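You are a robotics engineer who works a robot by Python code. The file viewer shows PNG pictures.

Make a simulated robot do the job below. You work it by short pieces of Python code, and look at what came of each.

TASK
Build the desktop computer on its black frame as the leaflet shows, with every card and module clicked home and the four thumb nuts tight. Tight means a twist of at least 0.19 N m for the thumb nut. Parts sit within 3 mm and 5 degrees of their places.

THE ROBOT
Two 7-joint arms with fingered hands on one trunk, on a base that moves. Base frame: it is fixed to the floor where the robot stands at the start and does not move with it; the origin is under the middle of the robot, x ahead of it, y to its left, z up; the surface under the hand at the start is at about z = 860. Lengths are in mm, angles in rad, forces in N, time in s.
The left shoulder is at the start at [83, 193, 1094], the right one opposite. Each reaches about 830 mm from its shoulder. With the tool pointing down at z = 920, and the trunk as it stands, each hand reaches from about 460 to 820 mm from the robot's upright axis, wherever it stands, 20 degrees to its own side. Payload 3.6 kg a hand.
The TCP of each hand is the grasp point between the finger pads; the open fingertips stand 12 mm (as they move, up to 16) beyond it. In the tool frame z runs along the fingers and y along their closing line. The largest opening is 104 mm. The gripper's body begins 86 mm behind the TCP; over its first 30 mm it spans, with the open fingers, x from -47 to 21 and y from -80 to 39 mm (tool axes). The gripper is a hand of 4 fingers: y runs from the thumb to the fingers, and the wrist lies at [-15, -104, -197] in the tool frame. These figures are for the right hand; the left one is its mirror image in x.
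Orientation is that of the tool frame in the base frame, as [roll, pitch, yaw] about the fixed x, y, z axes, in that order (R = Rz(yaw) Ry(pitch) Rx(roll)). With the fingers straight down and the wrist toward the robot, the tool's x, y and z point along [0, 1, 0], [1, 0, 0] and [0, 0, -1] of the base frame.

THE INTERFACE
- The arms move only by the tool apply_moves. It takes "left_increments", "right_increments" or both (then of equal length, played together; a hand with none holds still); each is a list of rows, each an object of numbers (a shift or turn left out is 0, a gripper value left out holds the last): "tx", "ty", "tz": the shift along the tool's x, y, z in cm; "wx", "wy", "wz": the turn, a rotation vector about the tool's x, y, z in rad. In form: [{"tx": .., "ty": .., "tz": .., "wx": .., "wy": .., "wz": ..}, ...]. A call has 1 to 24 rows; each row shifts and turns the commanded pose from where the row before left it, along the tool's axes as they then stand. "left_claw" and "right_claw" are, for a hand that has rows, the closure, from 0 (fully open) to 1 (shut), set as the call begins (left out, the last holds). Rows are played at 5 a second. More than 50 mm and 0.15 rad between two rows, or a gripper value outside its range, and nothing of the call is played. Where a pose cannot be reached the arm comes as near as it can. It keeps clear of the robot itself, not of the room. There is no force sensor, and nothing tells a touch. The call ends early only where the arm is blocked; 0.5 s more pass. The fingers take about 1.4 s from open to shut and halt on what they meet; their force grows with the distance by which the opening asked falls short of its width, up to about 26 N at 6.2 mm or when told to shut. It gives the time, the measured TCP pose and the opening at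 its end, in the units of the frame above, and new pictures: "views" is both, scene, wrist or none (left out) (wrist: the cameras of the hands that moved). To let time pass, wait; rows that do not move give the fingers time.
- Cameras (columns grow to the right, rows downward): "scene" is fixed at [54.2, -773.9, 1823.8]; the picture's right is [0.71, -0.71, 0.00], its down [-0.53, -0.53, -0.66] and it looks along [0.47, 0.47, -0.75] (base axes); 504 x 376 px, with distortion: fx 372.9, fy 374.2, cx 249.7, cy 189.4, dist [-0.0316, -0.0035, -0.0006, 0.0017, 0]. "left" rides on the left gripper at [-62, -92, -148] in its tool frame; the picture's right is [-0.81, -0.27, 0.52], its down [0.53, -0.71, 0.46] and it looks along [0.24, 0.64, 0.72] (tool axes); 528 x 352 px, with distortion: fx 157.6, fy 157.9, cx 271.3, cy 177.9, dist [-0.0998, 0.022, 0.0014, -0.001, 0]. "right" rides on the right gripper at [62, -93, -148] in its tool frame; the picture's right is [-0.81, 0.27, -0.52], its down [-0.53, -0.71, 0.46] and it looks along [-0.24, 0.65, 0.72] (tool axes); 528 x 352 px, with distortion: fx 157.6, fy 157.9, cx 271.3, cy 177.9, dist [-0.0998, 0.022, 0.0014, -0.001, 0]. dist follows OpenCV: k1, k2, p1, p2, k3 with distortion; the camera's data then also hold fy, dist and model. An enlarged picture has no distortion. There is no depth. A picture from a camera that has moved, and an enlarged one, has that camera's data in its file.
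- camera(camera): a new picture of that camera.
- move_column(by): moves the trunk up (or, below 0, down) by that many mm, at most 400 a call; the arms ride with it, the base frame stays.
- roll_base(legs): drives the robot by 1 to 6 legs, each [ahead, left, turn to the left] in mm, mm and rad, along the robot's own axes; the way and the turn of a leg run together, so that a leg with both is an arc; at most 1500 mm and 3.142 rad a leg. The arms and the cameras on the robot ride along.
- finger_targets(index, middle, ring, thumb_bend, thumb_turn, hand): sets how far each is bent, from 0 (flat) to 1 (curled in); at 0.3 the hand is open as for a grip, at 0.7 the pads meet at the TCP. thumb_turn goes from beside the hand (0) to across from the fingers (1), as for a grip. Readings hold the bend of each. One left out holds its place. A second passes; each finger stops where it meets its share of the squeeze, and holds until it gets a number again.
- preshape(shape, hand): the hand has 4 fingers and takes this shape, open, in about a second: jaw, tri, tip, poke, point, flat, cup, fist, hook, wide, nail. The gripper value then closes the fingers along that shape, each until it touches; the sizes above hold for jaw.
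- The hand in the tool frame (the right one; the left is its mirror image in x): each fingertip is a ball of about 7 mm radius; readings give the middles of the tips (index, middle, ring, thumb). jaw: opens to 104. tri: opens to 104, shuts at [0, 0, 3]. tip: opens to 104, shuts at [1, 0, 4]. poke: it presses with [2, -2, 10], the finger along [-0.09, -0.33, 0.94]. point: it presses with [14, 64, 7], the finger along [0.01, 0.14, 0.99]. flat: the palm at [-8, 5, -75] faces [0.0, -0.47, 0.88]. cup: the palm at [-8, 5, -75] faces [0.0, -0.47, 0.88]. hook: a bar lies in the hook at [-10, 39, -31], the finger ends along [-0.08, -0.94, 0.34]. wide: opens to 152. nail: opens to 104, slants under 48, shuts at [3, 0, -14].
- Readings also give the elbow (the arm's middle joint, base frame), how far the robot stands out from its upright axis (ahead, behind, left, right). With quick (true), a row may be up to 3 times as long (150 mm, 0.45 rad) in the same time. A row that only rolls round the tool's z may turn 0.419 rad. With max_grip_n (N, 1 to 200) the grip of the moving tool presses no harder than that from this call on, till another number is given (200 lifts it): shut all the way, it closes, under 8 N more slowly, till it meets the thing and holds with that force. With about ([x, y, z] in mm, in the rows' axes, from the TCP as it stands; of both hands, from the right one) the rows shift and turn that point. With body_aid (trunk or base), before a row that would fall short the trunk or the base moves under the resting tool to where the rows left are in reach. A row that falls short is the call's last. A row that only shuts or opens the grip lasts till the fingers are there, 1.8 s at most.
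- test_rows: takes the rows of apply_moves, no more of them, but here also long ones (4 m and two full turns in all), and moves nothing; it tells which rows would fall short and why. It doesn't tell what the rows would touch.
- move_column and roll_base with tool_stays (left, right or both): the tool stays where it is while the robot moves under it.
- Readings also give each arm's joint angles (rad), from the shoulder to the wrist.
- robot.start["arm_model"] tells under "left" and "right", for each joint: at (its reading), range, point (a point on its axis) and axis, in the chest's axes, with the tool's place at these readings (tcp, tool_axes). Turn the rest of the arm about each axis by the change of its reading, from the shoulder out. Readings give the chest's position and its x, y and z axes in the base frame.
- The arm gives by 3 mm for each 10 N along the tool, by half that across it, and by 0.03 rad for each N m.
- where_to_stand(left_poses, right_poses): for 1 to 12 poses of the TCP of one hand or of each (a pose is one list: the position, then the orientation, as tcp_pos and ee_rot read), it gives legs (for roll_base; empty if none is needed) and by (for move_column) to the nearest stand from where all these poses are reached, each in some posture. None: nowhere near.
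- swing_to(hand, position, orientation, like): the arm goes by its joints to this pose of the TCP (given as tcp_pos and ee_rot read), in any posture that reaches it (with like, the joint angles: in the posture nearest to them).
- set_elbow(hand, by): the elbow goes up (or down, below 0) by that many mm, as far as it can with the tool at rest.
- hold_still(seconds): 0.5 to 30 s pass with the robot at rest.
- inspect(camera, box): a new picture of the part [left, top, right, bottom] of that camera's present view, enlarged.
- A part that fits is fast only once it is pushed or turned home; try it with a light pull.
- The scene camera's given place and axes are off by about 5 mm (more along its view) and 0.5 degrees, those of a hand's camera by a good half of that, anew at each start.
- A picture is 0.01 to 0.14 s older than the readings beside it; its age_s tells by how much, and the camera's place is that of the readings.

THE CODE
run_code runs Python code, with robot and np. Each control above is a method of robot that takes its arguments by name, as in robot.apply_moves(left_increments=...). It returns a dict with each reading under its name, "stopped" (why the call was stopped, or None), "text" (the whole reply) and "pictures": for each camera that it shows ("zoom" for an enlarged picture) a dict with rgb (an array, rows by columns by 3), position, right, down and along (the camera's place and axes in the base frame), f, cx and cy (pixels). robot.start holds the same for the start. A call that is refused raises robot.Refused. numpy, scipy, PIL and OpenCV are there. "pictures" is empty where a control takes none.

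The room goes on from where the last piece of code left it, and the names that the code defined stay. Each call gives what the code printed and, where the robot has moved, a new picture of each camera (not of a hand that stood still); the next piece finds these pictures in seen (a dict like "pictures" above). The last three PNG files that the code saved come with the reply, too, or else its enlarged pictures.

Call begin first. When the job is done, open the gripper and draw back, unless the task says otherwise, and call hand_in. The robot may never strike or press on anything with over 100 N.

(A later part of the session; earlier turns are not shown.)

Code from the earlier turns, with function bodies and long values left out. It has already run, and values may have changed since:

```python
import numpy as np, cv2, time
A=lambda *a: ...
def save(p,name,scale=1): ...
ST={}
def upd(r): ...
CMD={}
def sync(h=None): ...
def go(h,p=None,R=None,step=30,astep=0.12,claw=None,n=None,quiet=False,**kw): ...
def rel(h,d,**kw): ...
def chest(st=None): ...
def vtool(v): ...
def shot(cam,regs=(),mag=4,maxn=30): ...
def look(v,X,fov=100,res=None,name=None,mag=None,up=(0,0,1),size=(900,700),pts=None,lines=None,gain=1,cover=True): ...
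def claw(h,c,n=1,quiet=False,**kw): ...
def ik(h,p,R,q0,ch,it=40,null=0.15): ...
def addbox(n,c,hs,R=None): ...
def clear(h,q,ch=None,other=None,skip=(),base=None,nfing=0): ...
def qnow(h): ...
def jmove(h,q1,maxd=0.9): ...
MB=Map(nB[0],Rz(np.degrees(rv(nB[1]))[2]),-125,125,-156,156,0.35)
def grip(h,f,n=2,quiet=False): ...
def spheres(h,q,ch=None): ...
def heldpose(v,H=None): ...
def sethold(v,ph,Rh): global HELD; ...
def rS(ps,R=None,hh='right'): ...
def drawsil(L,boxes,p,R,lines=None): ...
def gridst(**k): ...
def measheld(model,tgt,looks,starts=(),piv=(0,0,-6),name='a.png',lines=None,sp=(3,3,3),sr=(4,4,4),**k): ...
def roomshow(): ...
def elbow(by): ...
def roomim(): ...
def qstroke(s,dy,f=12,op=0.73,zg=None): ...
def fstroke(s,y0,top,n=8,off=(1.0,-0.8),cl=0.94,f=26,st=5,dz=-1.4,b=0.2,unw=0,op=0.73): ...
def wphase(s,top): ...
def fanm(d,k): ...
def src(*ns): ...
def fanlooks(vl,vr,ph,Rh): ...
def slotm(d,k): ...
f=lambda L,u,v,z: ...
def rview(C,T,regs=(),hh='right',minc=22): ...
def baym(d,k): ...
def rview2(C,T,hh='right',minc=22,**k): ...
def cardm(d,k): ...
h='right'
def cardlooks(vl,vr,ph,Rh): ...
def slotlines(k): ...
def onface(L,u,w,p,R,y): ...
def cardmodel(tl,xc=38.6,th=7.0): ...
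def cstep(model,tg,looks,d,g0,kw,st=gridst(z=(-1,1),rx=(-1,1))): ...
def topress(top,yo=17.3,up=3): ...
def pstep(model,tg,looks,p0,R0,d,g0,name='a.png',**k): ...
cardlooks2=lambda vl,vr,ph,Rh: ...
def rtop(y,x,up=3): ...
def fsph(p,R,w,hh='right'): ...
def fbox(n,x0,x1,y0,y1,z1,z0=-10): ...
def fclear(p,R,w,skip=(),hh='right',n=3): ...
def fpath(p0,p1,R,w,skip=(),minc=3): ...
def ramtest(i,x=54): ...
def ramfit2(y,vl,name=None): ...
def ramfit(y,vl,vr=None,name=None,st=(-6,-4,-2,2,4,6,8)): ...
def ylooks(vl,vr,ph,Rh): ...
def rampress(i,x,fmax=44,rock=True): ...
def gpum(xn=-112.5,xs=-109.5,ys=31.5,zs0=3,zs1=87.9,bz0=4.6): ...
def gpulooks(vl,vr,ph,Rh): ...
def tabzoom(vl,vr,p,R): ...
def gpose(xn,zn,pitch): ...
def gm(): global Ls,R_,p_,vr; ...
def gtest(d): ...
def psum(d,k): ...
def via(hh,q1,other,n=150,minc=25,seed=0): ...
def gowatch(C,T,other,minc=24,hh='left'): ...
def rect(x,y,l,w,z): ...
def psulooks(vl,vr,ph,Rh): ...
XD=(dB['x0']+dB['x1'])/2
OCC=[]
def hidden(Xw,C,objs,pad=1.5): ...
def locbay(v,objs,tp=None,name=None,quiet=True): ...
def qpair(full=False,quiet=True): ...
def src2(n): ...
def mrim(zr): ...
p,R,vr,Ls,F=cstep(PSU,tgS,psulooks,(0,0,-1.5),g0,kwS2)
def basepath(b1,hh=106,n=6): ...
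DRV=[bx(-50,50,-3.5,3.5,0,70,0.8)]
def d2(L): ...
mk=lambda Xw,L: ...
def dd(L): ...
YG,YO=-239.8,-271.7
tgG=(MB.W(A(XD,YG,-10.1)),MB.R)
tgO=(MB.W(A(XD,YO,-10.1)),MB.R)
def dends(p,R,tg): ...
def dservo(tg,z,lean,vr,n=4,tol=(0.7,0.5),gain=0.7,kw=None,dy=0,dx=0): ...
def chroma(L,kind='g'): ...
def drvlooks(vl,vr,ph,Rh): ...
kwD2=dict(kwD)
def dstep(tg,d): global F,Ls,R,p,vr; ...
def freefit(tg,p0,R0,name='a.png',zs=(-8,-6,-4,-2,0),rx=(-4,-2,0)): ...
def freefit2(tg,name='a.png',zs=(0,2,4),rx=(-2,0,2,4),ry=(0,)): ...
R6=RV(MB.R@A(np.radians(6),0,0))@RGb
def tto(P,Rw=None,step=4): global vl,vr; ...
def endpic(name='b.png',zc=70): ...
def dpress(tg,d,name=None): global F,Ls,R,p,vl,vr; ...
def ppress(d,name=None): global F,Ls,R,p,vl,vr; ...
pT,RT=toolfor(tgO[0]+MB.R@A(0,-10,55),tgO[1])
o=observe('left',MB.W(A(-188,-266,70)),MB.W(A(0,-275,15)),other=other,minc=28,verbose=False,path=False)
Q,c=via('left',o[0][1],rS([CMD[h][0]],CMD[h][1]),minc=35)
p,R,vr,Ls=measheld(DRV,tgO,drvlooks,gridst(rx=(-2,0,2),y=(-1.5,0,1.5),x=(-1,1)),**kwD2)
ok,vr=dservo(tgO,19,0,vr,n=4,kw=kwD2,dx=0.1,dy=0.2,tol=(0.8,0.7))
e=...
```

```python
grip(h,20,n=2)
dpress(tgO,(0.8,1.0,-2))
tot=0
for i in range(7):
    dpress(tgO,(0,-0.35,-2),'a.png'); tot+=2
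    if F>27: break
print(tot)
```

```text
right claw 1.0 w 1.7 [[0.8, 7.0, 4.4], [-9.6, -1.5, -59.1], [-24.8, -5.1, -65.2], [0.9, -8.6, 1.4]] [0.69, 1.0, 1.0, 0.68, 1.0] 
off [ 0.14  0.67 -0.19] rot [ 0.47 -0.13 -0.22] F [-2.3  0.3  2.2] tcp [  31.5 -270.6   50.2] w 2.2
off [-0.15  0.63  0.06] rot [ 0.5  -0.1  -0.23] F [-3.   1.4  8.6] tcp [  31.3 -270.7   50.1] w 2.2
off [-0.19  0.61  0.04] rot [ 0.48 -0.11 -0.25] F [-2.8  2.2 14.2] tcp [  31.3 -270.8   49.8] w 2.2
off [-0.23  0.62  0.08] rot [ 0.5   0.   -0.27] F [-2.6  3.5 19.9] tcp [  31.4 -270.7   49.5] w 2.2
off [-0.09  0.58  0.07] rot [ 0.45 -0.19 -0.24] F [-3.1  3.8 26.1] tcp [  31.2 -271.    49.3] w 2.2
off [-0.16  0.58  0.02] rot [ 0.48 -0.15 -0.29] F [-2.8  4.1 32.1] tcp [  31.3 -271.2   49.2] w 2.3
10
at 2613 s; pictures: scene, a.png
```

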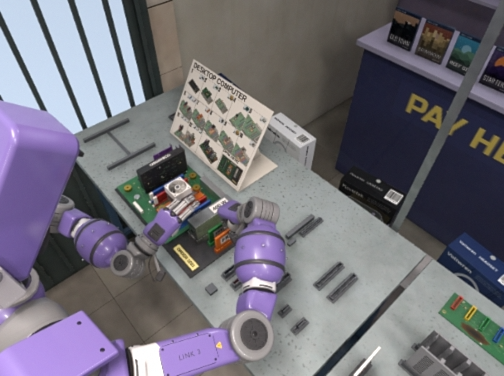

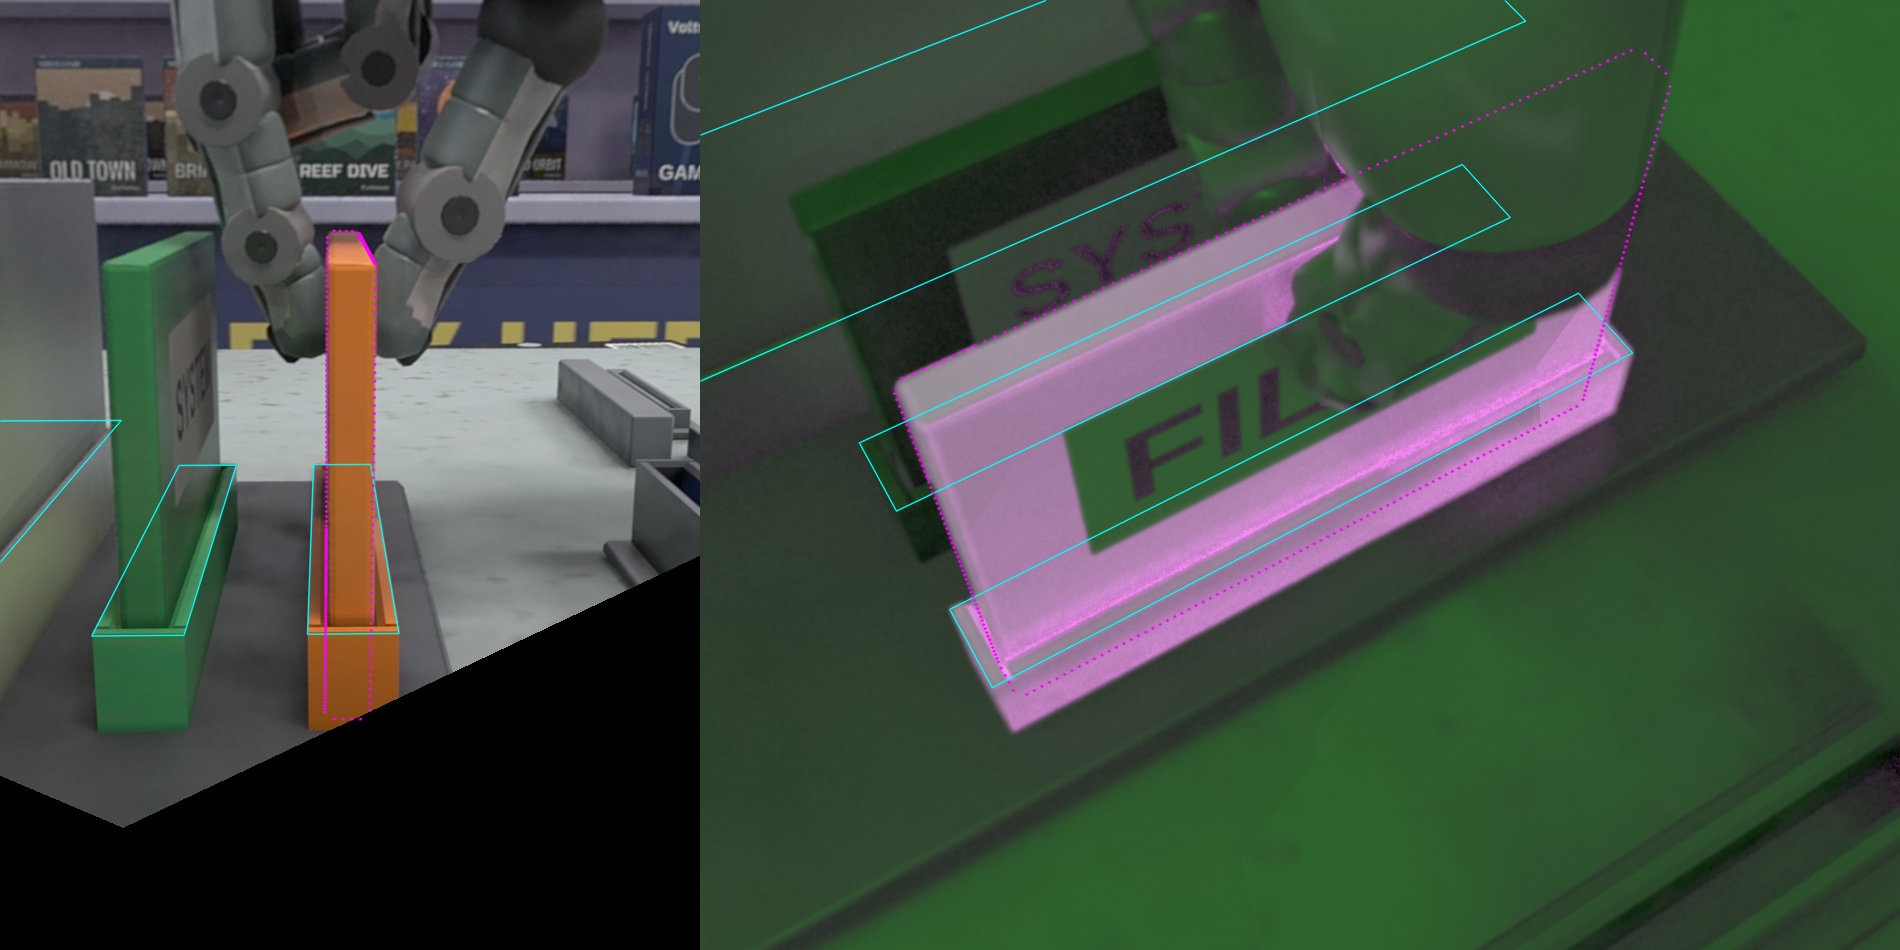

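```python
dpress(tgO,(0,1.6,9.5))
for i in range(4):
    dpress(tgO,(0,0.2,1.5))
    if F<-8 or (tgO[1].T@(p-tgO[0]))[2]>1.2: break
```

```text
off [-0.25  0.63  0.03] rot [ 0.5  -0.03 -0.22] F [-3.   0.1  2.8] tcp [  31.3 -270.9   49.8] w 2.2
off [-0.09  0.64 -0.12] rot [ 0.55 -0.16 -0.24] F [-3.3 -0.2 -2.9] tcp [  31.2 -270.7   49.6] w 2.2
off [-0.12  0.64 -0.09] rot [ 0.54 -0.13 -0.24] F [-2.9 -0.4 -7.8] tcp [  31.4 -270.6   49.7] w 2.2
off [-0.1   0.68  3.45] rot [-0.2   0.64  0.03] F [-1.2 -0.3  0.9] tcp [  31.9 -270.4   53.8] w 2.1
at 2615 s; pictures: scene, right, 17831_zoom.png, 17832_zoom.png, 17833_zoom.png
```

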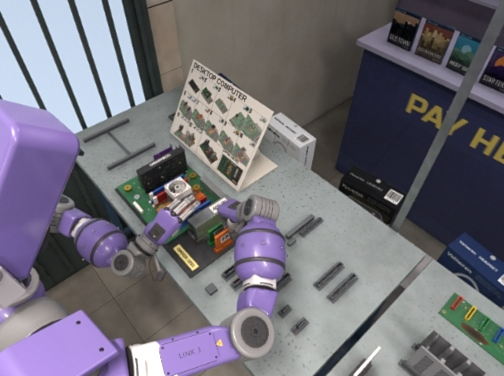

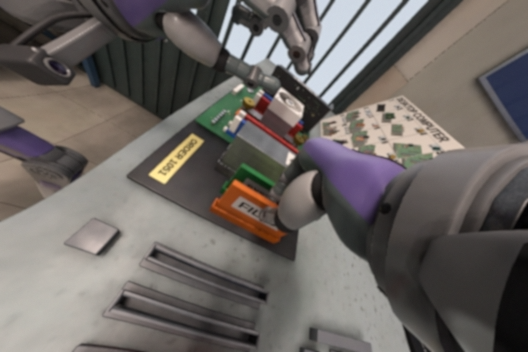

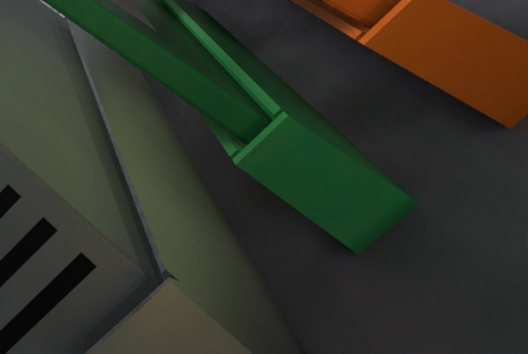

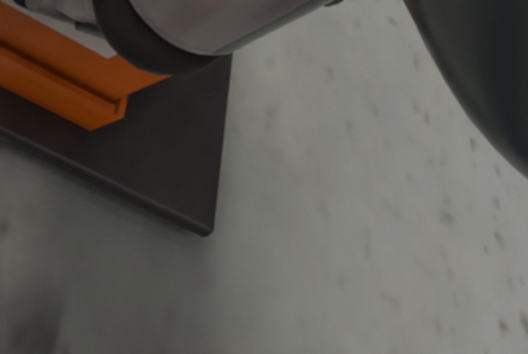

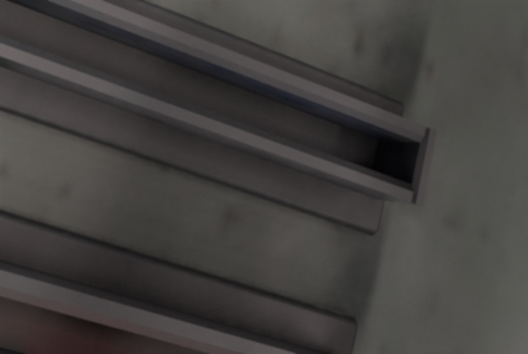

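```python
dpress(tgO,(-0.5,-0.3,-3.5))
for i in range(6):
    dpress(tgO,(0,-0.3,-2))
    if F>22: break
print('pull'); 
dpress(tgO,(0,1.2,(F-1)*0.3+0.4))
for i in range(4):
    if F<-3.5: break
    dpress(tgO,(0,0.1,0.8),'a.png')
```

```text
off [-0.04  0.02  0.89] rot [ 0.26 -0.22 -0.23] F [-2.3 -1.2  1.4] tcp [  31.1 -270.9   50.4] w 2.1
off [-0.18  0.02  0.15] rot [-0.03 -0.06 -0.2 ] F [-2.3  0.   6. ] tcp [  31.  -270.9   49.8] w 2.1
off [-0.09  0.32  0.01] rot [-0.18 -0.08  0.03] F [-1.9  2.4 11.5] tcp [  31.1 -270.4   49.5] w 2.1
off [-0.09  0.03 -0.05] rot [ 0.12 -0.03 -0.23] F [-1.9  1.4 17.5] tcp [  31.1 -271.    49.2] w 2.4
off [-0.22  0.08  0.33] rot [ 0.12  0.1  -0.23] F [-2.1  2.1 24.5] tcp [  31.  -271.1   49.4] w 2.5
pull
off [-0.11  0.06  0.09] rot [-0.01 -0.1  -0.23] F [-2.4 -1.2  1.6] tcp [  31.  -270.9   50. ] w 2.5
off [-0.1  -0.01  0.14] rot [ 0.07 -0.12 -0.23] F [-2.6 -1.9 -0.8] tcp [  31.  -271.1   50. ] w 2.5
off [-0.11 -0.01  0.11] rot [ 0.05 -0.17 -0.23] F [-2.9 -2.5 -2.8] tcp [  30.9 -271.1   50.2] w 2.5
off [0.12 0.56 1.23] rot [-0.36  0.26  0.09] F [-0.3  0.7 -2.7] tcp [  31.6 -270.    51.1] w 2.4
off [0.09 0.56 2.27] rot [-0.37  0.23  0.07] F [-0.6  0.5 -1.6] tcp [  31.5 -270.    52.2] w 2.4
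at 2621 s; pictures: scene, a.png
```

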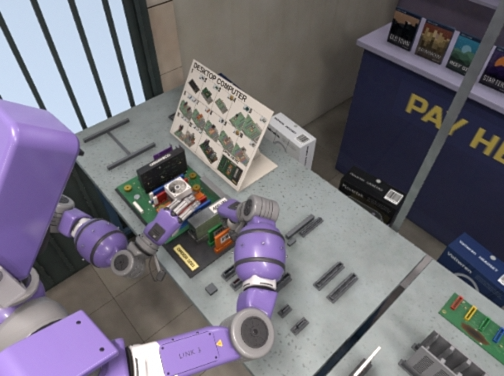

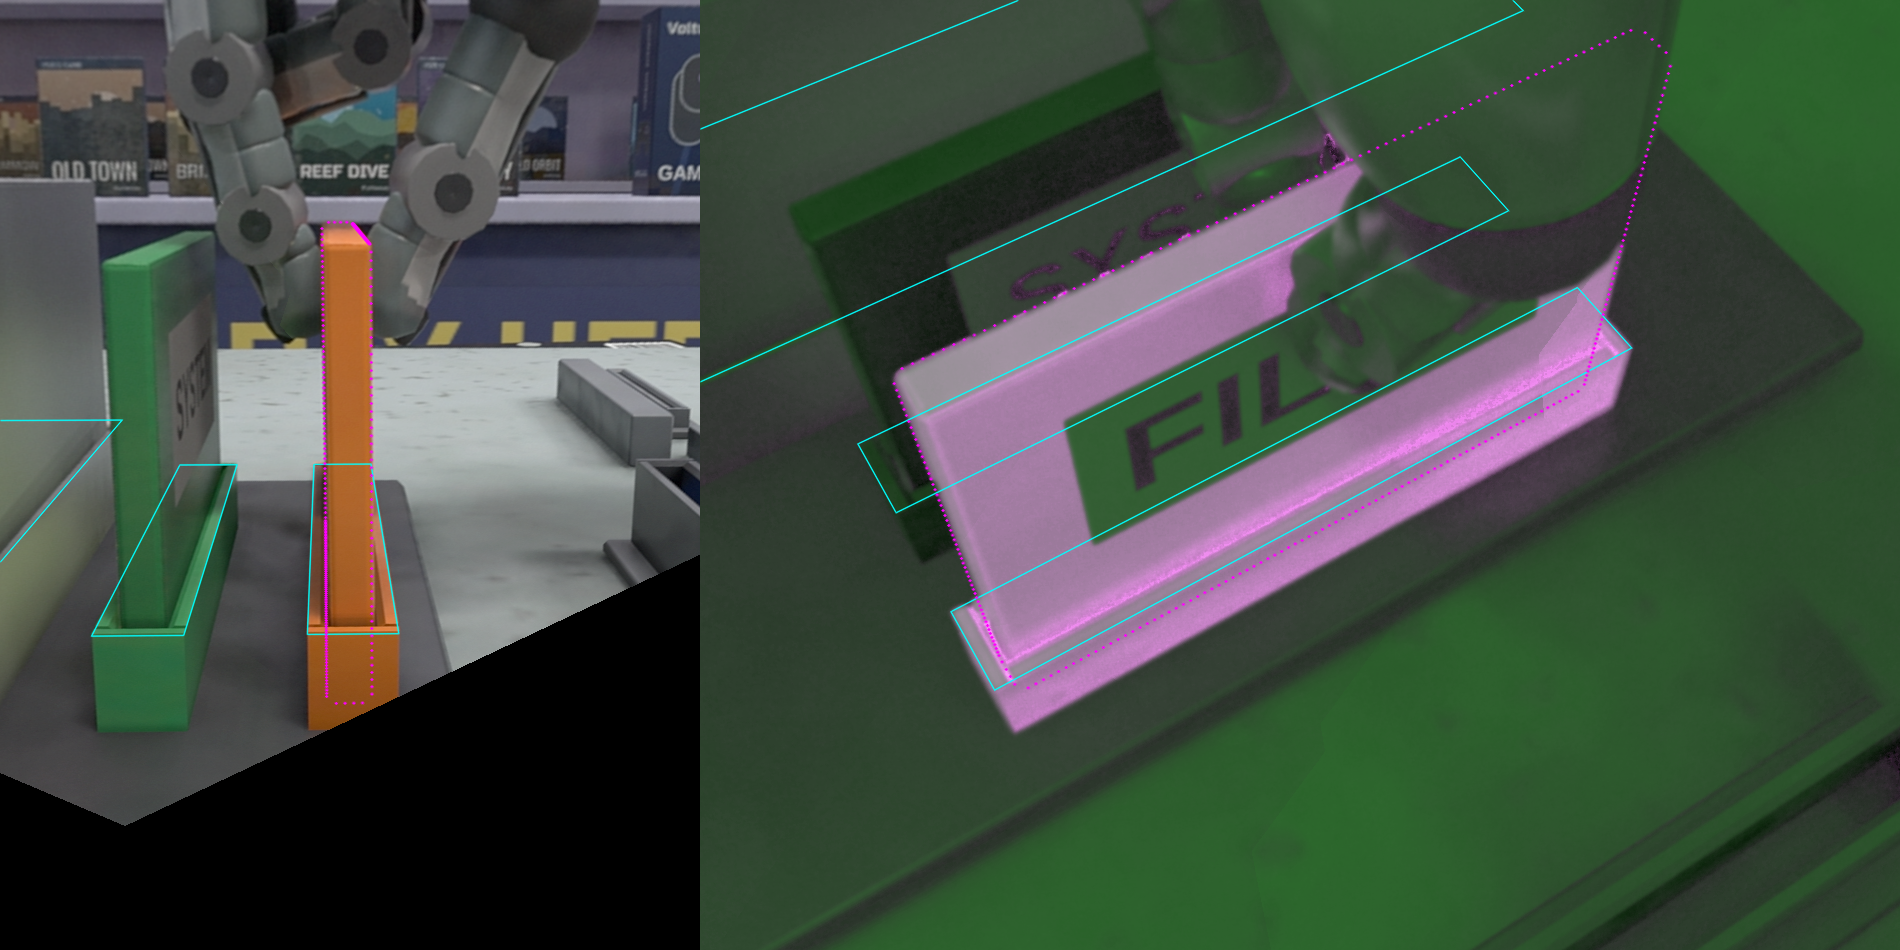

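```python
vl,vr=qpair(); sethold(vr,p,R)
e=dstep(tgO,(-0.3,-0.4,5)); e=dstep(tgO,(0,0,5)); e=dstep(tgO,(0,0,6))
robot.hold_still(seconds=1.0)
```

```text
off [-0.43  0.65  7.11] rot [-0.2  -0.69  0.07] give [-0.65 -1.44 -0.37] w 2.4 t2621
    F [-4.4  0.9 -1.1] grip z 60.3 [[0.8, 7.0, 4.4], [-9.6, -1.5, -59.1], [0.0, -8.0, 1.2]]
    ends [[-0.41, 0.59, 6.5], [-0.44, 0.71, 7.72]]
  off [-0.31  0.36 11.82] rot [-0.3  -0.92  0.01] give [-0.7  -1.33 -0.9 ] w 2.4 t2622
    F [-4.5  1.3 -2.9] grip z 60.1 [[0.8, 7.0, 4.4], [-9.6, -1.5, -59.1], [0.0, -8.0, 1.2]]
    ends [[-0.28, 0.36, 11.0], [-0.33, 0.37, 12.63]]
  off [ 0.47 -0.78 18.66] rot [-0.91 -1.03 -0.09] give [-0.13 -2.17  0.44] w 2.4 t2622
    F [-2.6 -1.5  1.6] grip z 60.6 [[0.8, 7.0, 4.4], [-9.6, -1.5, -59.1], [0.0, -8.0, 1.2]]
    ends [[0.51, -0.69, 17.74], [0.43, -0.86, 19.58]]
at 2623 s; pictures: scene, right, a.png
```

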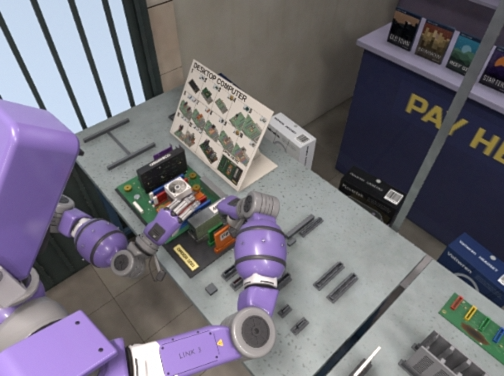

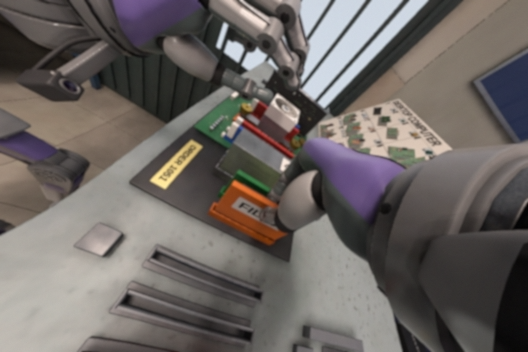

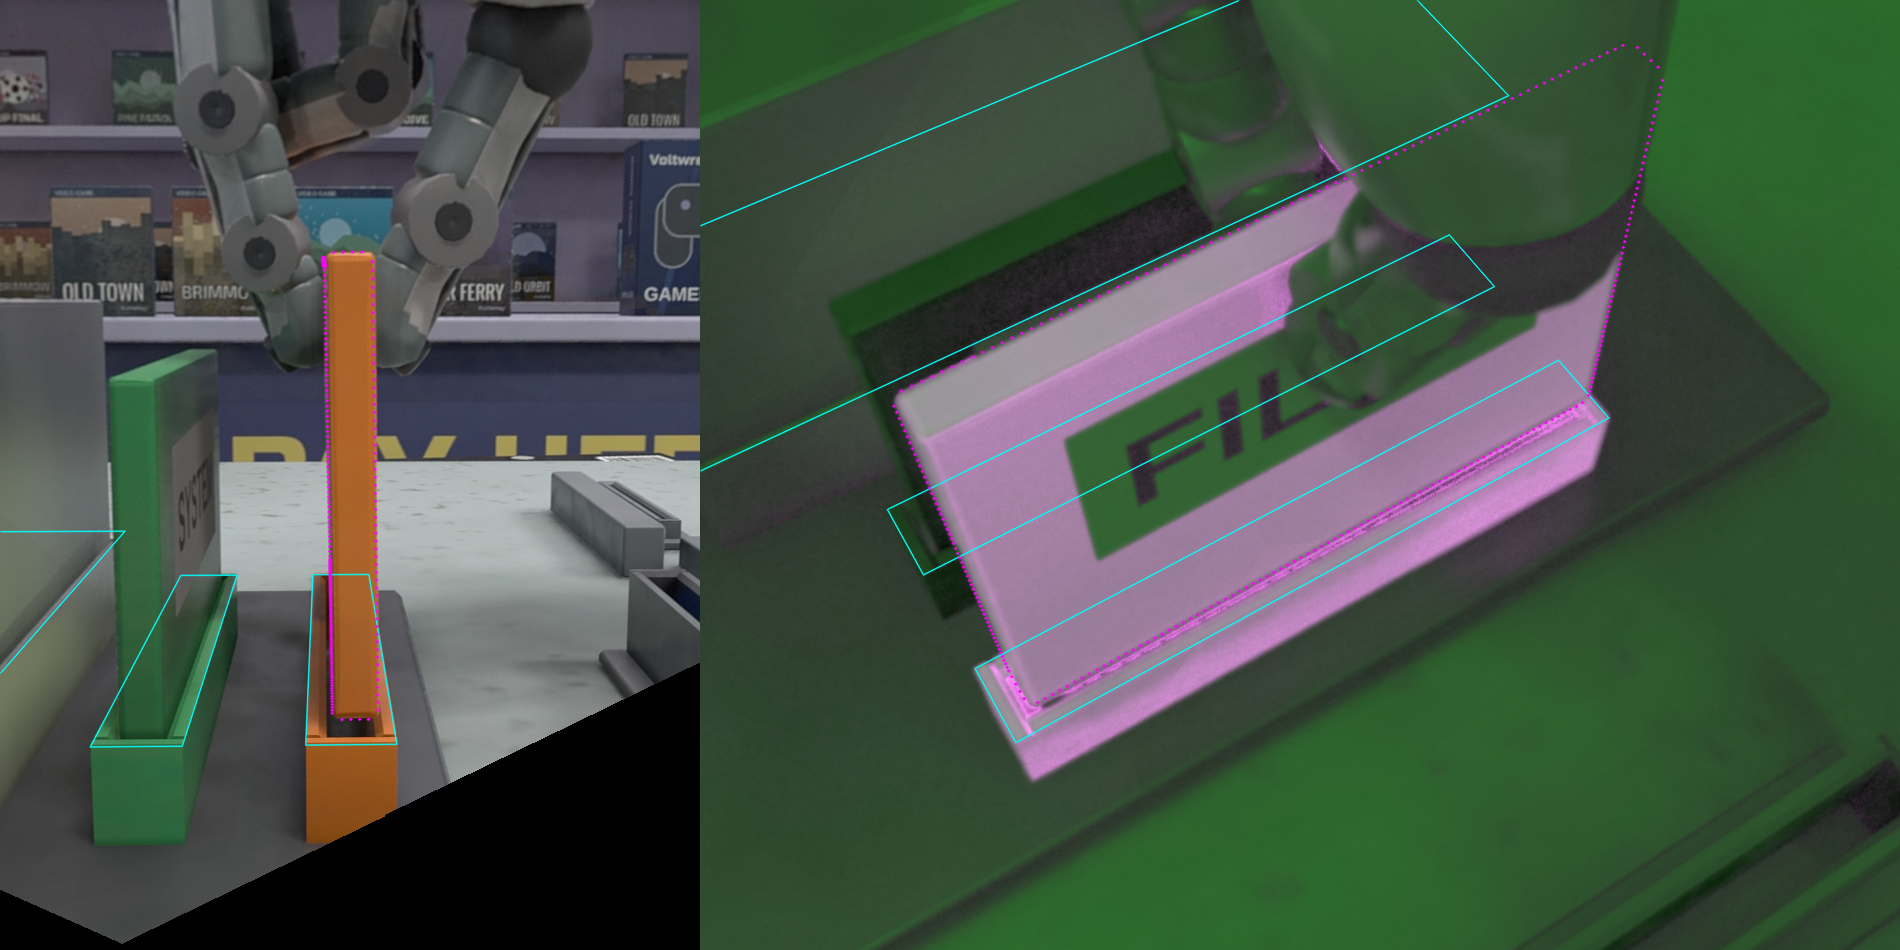

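```python
ok,vr=dservo(tgO,18,0,vr,n=3,kw=kwD2,dx=0.1,dy=0.25,tol=(0.8,0.7)); print(ok)
p,R=heldpose(vr); e=dends(p,R,tgO); F=0
g0=A(0.3,-1.6,0.0)
for i in range(6):
    if F>6 or abs(e[0,2]-e[1,2])>2.5 or e[:,2].mean()<2.2: break
    e=dstep(tgO,(-0.4*e[:,0].mean(),-0.3*(e[:,1].mean()-0.4),-3))
```

```text
off [ 1.13  0.49 18.25] rot [ 0.45 -0.01 -0.11] give [ 1.16 -2.05 -0.12] w 2.4 t2624
   ends [[1.17, 0.6, 18.22], [1.09, 0.38, 18.28]]
  off [-0.74  0.08 18.4 ] rot [0.12 0.18 0.47] give [ 0.19 -2.13 -0.03] w 2.4 t2624
   ends [[-0.69, -0.31, 18.53], [-0.79, 0.46, 18.27]]
  off [-1.19  0.44 18.29] rot [-0.24 -0.15  0.04] give [-1.06 -1.7   0.28] w 2.4 t2624
   ends [[-1.13, 0.42, 18.13], [-1.25, 0.45, 18.46]]
False
  off [ 0.06  0.47 15.29] rot [-0.15  0.03 -0.  ] give [-0.02 -1.69  0.17] w 2.4 t2625
    F [-1.1 -0.3  0.6] grip z 59.7 [[0.8, 7.0, 4.4], [-9.6, -1.5, -59.1], [0.0, -8.0, 1.2]]
    ends [[0.12, 0.51, 15.28], [-0.01, 0.44, 15.31]]
  off [-0.07  0.61 11.46] rot [-0.09  0.16  0.1 ] give [ 0.02 -1.85 -0.39] w 2.4 t2625
    F [-0.9 -0.8 -1.3] grip z 60.0 [[0.8, 7.0, 4.4], [-9.6, -1.5, -59.1], [0.0, -8.0, 1.2]]
    ends [[0.01, 0.56, 11.55], [-0.15, 0.66, 11.37]]
  off [-0.13  0.71  9.46] rot [0.   0.24 0.1 ] give [-0.02 -1.75  0.45] w 2.4 t2626
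    F [-1.1 -0.5  1.5] grip z 59.9 [[0.8, 7.0, 4.4], [-9.6, -1.5, -59.1], [0.0, -8.0, 1.2]]
    ends [[-0.04, 0.66, 9.62], [-0.22, 0.75, 9.3]]
  off [-0.16  0.82  5.89] rot [0.03 0.4  0.14] give [ 0.09 -1.62  0.04] w 2.4 t2626
    F [-0.7 -0.1  0.1] grip z 60.0 [[0.8, 7.0, 4.4], [-9.6, -1.5, -59.1], [0.0, -8.0, 1.2]]
    ends [[-0.06, 0.75, 6.18], [-0.26, 0.89, 5.6]]
  off [-0.35  0.84  2.68] rot [0.04 0.36 0.16] give [-0.22 -1.68  0.21] w 2.4 t2627
    F [-1.7 -0.3  0.7] grip z 60.4 [[0.8, 7.0, 4.4], [-9.6, -1.5, -59.1], [0.0, -8.0, 1.2]]
    ends [[-0.24, 0.76, 2.93], [-0.46, 0.93, 2.43]]
  off [-0.17  0.84  0.19] rot [-0.03  0.19  0.17] give [-0.25 -1.24  0.38] w 2.4 t2628
    F [-1.8  1.2  1.3] grip z 60.1 [[0.8, 7.0, 4.4], [-9.6, -1.5, -59.1], [1.7, -8.7, 2.0]]
    ends [[-0.05, 0.75, 0.29], [-0.29, 0.94, 0.1]]
at 2628 s; pictures: scene, right, a.png
```

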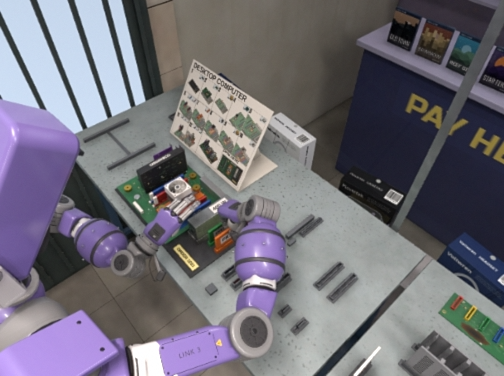

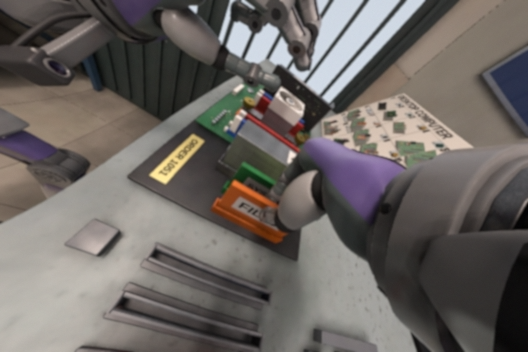

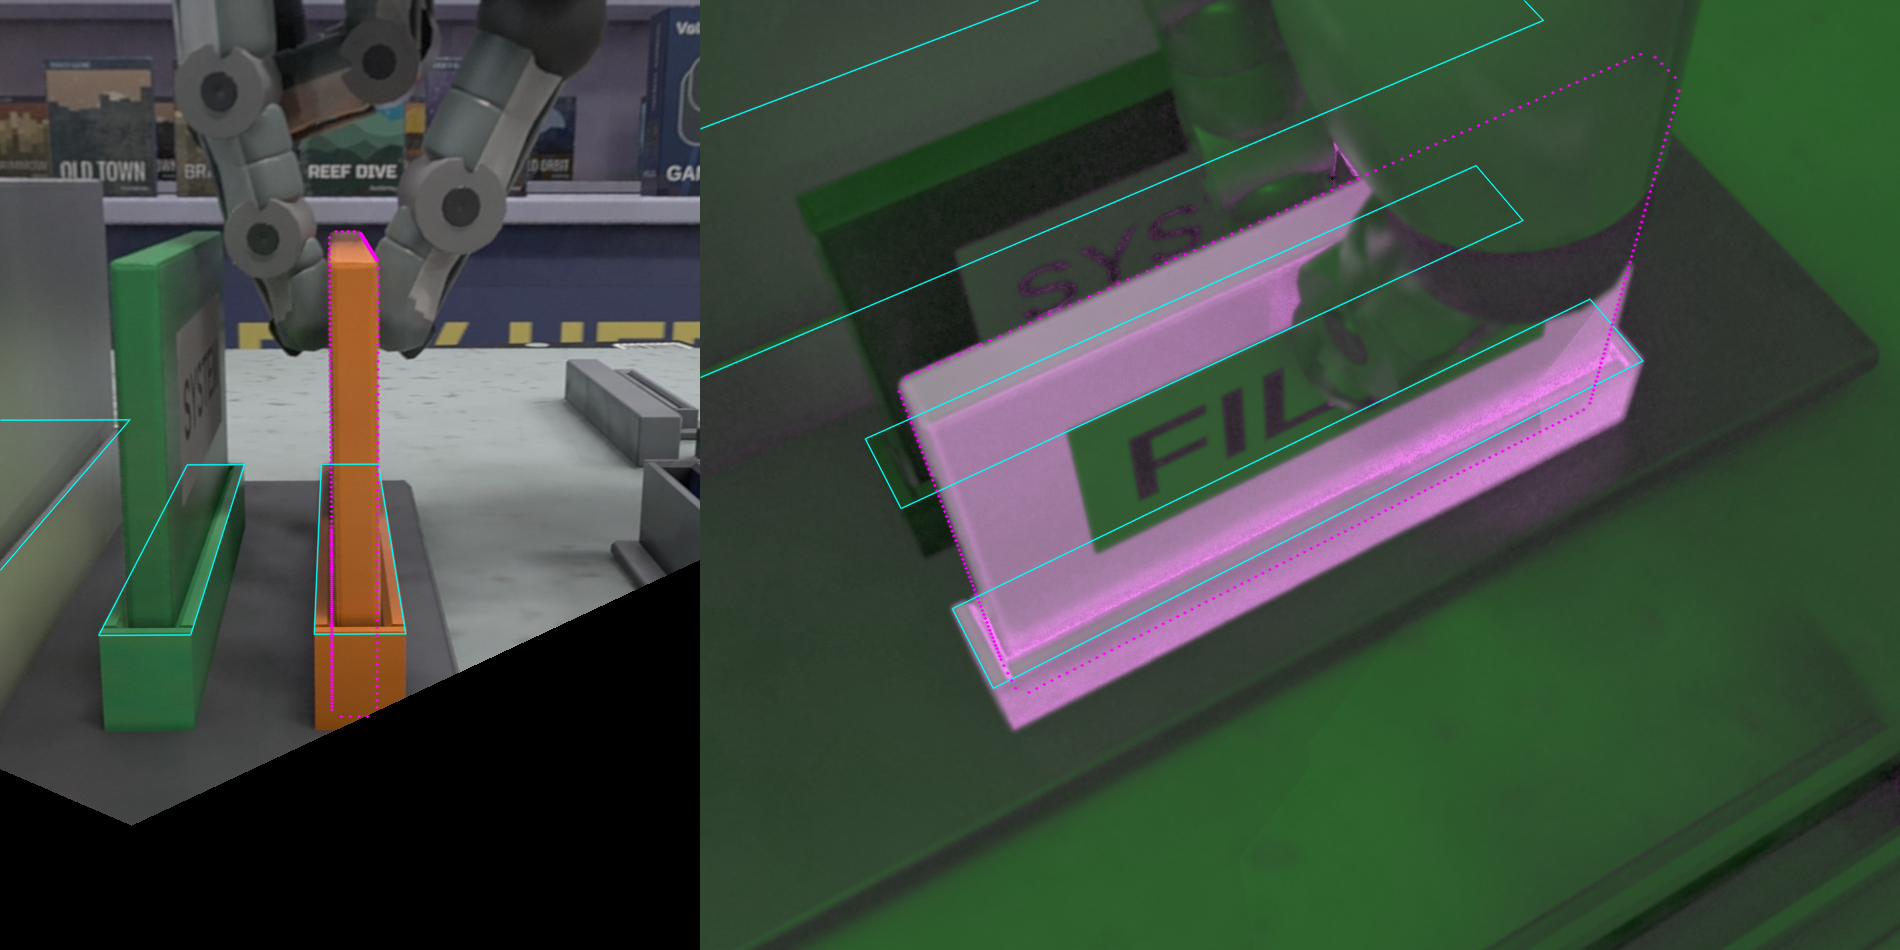

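```python
for i in range(7):
    dpress(tgO,(0,-0.35,-1.8))
    if F>27: break
print('unload'); dpress(tgO,(0,1.5,(F-3)*0.3+0.4),'a.png')
```

```text
off [-0.35  0.21  0.7 ] rot [ 0.32 -0.08 -0.27] F [-2.3  0.8  7. ] tcp [  31.4 -270.5   50.1] w 2.4
off [-0.14  0.22  0.25] rot [ 0.34 -0.14 -0.26] F [-2.2  1.3 12.6] tcp [  31.4 -270.7   50. ] w 2.4
off [-0.12  0.23  0.15] rot [ 0.34 -0.19 -0.25] F [-1.7  2.1 17.2] tcp [  31.5 -270.8   49.5] w 2.4
off [-0.15  0.21  0.29] rot [ 0.28 -0.16 -0.22] F [-2.3  1.9 24.5] tcp [  31.4 -271.2   49.9] w 2.5
off [-0.13  0.2   0.34] rot [ 0.3  -0.15 -0.23] F [-2.4  2.8 30.1] tcp [  31.3 -271.3   49.8] w 2.5
unload
off [-0.18  0.34  0.09] rot [ 0.45 -0.15 -0.18] F [-3.2 -0.4  1.8] tcp [  31.2 -270.8   49.9] w 2.4
at 2631 s; pictures: scene, a.png
```

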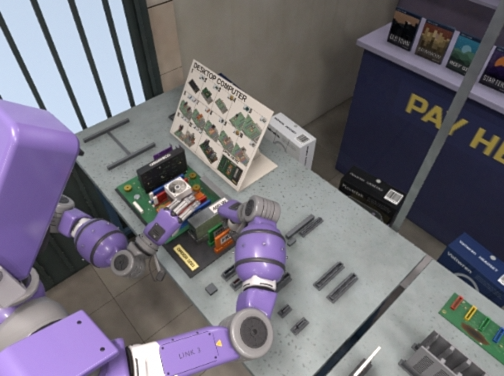

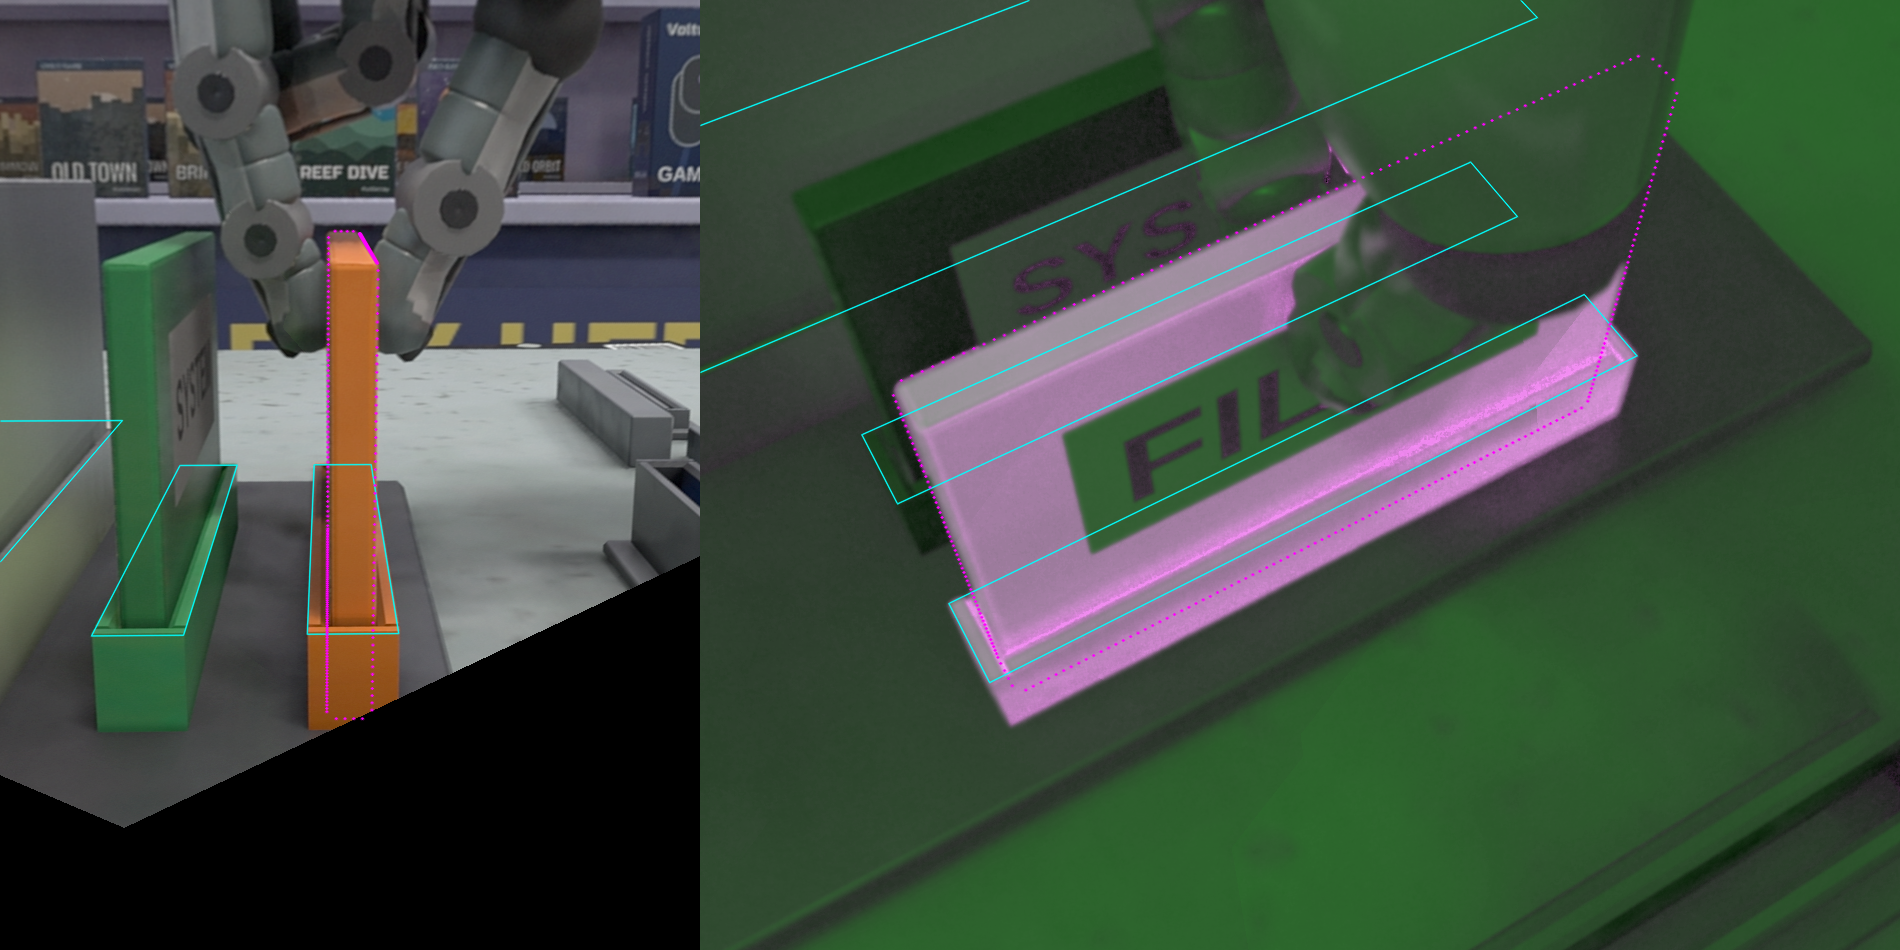

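```python
claw(h,0.9,n=3,max_grip_n=3)
def edgepic(X,fov=50,size=(500,900)):
    v=shot('left'); return look(v,MB.W(A(*X)),fov,size=size,gain=1.3)
def oedge(L,rows):
    a=L.im.astype(float); s=(a[...,0]-a[...,2])/(a.sum(2)+30); out=[]
    for r in rows:
        m=s[r-4:r+5].mean(0); t=0.5*(m.max()+np.median(m)); i=np.where(m>t)[0]; out.append((int(i.min()),int(i.max())))
    return out
Xo=(-20.5,YO,30)
L0=edgepic(Xo,40,(450,900)); 
upd(robot.finger_targets(thumb_bend=0.73,hand='right')); print(ST['right_fingertips'],ST['right_bend']); L1_=edgepic(Xo,40,(450,900))
claw(h,0.9,n=3,quiet=True,max_grip_n=3)
upd(robot.finger_targets(index=0.73,hand='right')); print(ST['right_fingertips'],ST['right_bend']); L2_=edgepic(Xo,40,(450,900))
claw(h,0.9,n=3,quiet=True,max_grip_n=3); L3_=edgepic(Xo,40,(450,900))
for L in (L0,L1_,L2_,L3_): print(oedge(L,(200,450,650)))
save(np.hstack([L.im for L in (L0,L1_,L2_,L3_)]),'a.png')
```

```text
right claw 0.9 w 13.3 [[1.3, 12.1, 3.4], [-7.9, -4.4, -49.3], [-24.6, -7.1, -55.6], [0.2, -12.2, 2.6]] [0.66, 0.94, 0.95, 0.65, 1.0] 
[[1.3, 12.1, 3.4], [-7.9, -4.1, -47.7], [-25.0, -7.1, -54.6], [0.2, -9.7, 2.4]] [0.66, 0.94, 0.95, 0.68, 1.0]
[[2.2, 9.1, 2.8], [-9.0, -4.0, -47.3], [-25.0, -7.1, -54.6], [-0.9, -13.9, 3.6]] [0.7, 0.93, 0.95, 0.65, 1.0]
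[(185, 263), (173, 261), (155, 286)]
[(186, 263), (176, 261), (156, 287)]
[(186, 264), (175, 261), (156, 286)]
[(186, 264), (176, 261), (156, 287)]
at 2636 s; pictures: scene, right, a.png
```

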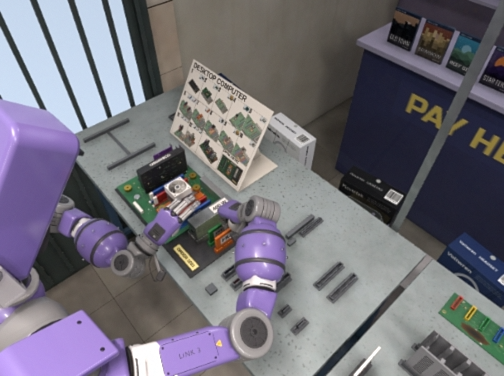

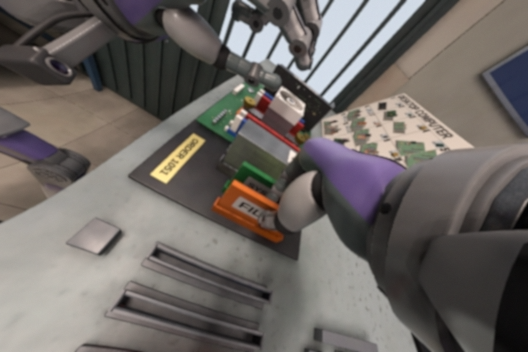

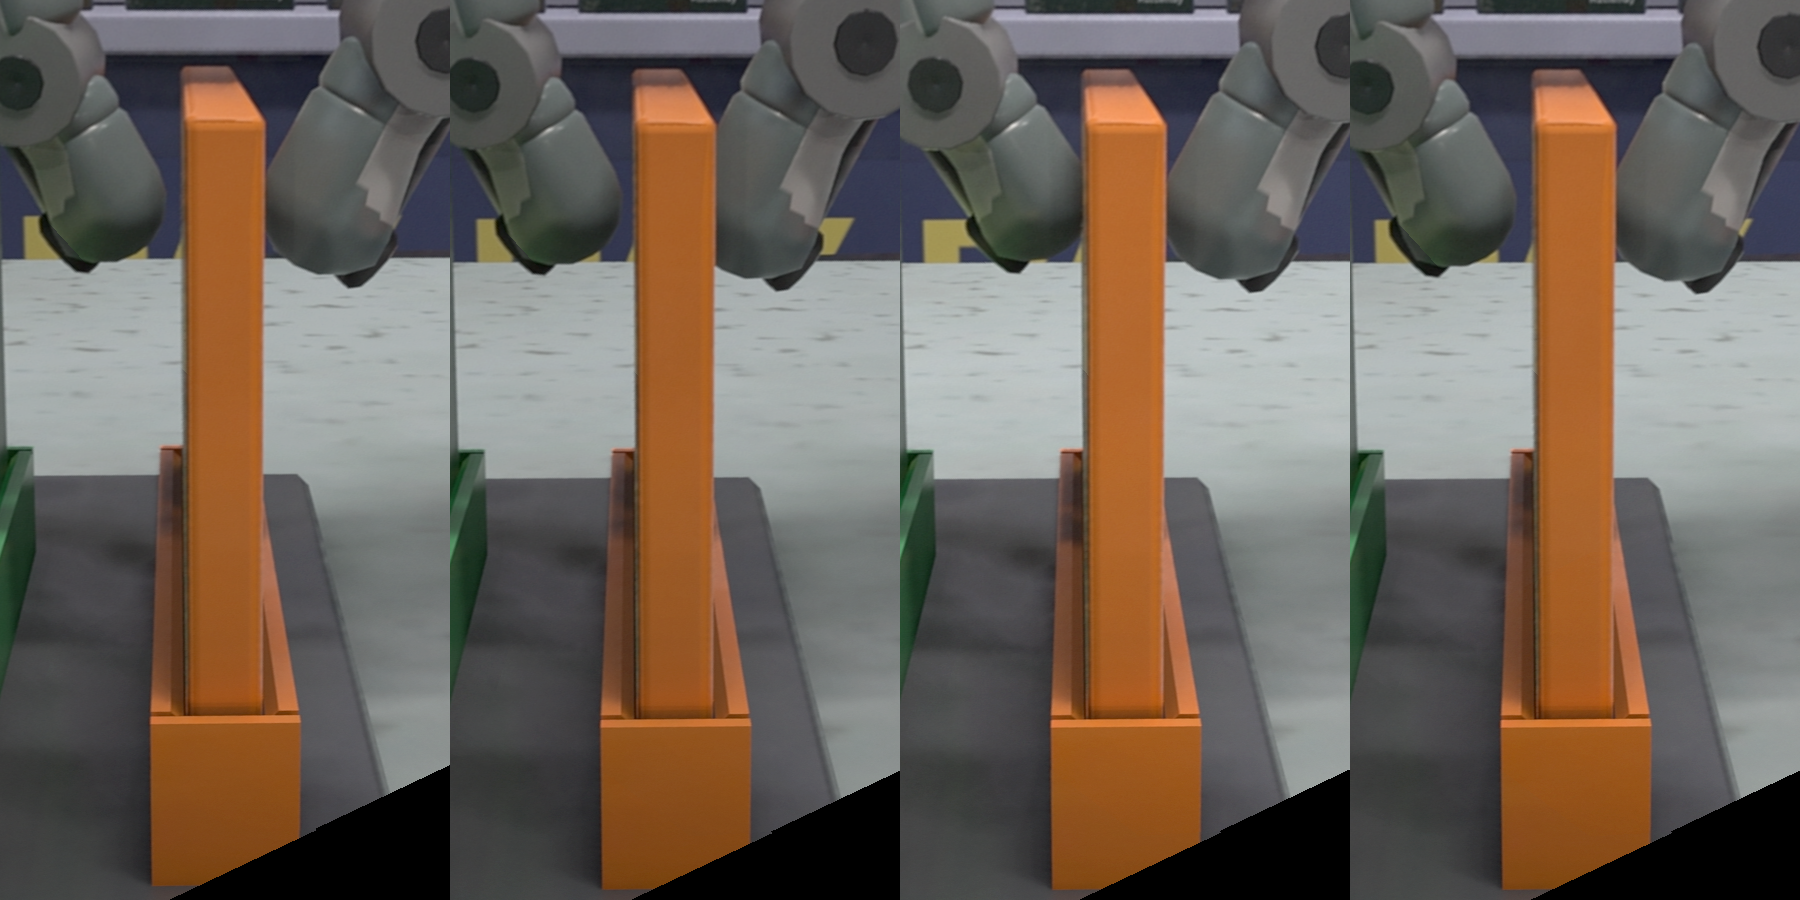

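```python
HM=None; OCC.append((DRV,tgO[0],tgO[1]))
fbox('odrv',XD-50,XD+50,YO-3.5,YO+3.5,60); addbox('odrv',tgO[0]+A(0,0,35),(51,4,35))
rel(h,MB.R@A(0,0,14),step=4,quiet=True); rel(h,MB.R@A(0,0,18),step=8,quiet=True)
vl,vr=qpair()
oL=[spheres('left',qnow('left'))]
for z in (82,58):
    P=MB.W(A(XD,YG-1.5,z)); q=ik('right',P,R6,qnow('right'),chest())[0]
    print(z,clear('right',q,chest(),oL,skip=('low','psuin','gdrv','odrv')),fclear(P,R6,10,n=3))
KIND='g'
tto((XD,YG-1.5,82),R6,step=8); tto((XD,YG-1.5,66))
def endpic(name='b.png',zc=66,yc=-240):
    L=look(vl,MB.W(A(30,yc,zc)),100,size=(1000,800),gain=1.5)
    save(drawsil(L,DRV,tgG[0],tgG[1],[(A([MB.W(A(x,-211.7,z)) for z in (50,71)]),(255,255,0)) for x in (22,36)]),name)
endpic()
```

```text
82 (np.float64(30.506580313813572), 'other') [(11.2, 'psu'), (11.8, 'gdrv'), (15.2, 'odrv')]
58 (np.float64(36.57703851219608), 'other') [(-0.7, 'gdrv'), (0.5, 'psu'), (3.0, 'odrv')]
tcp [  28.9 -241.1   81.1] [ 6.1  -0.37 -0.11] give [-1.3 -1.8 -0.2]
tcp [  30.7 -241.8   65.6] [ 6.04 -0.29 -0.1 ] give [-0.1 -2.5 -0.6]
at 2641 s; pictures: scene, right, b.png
```

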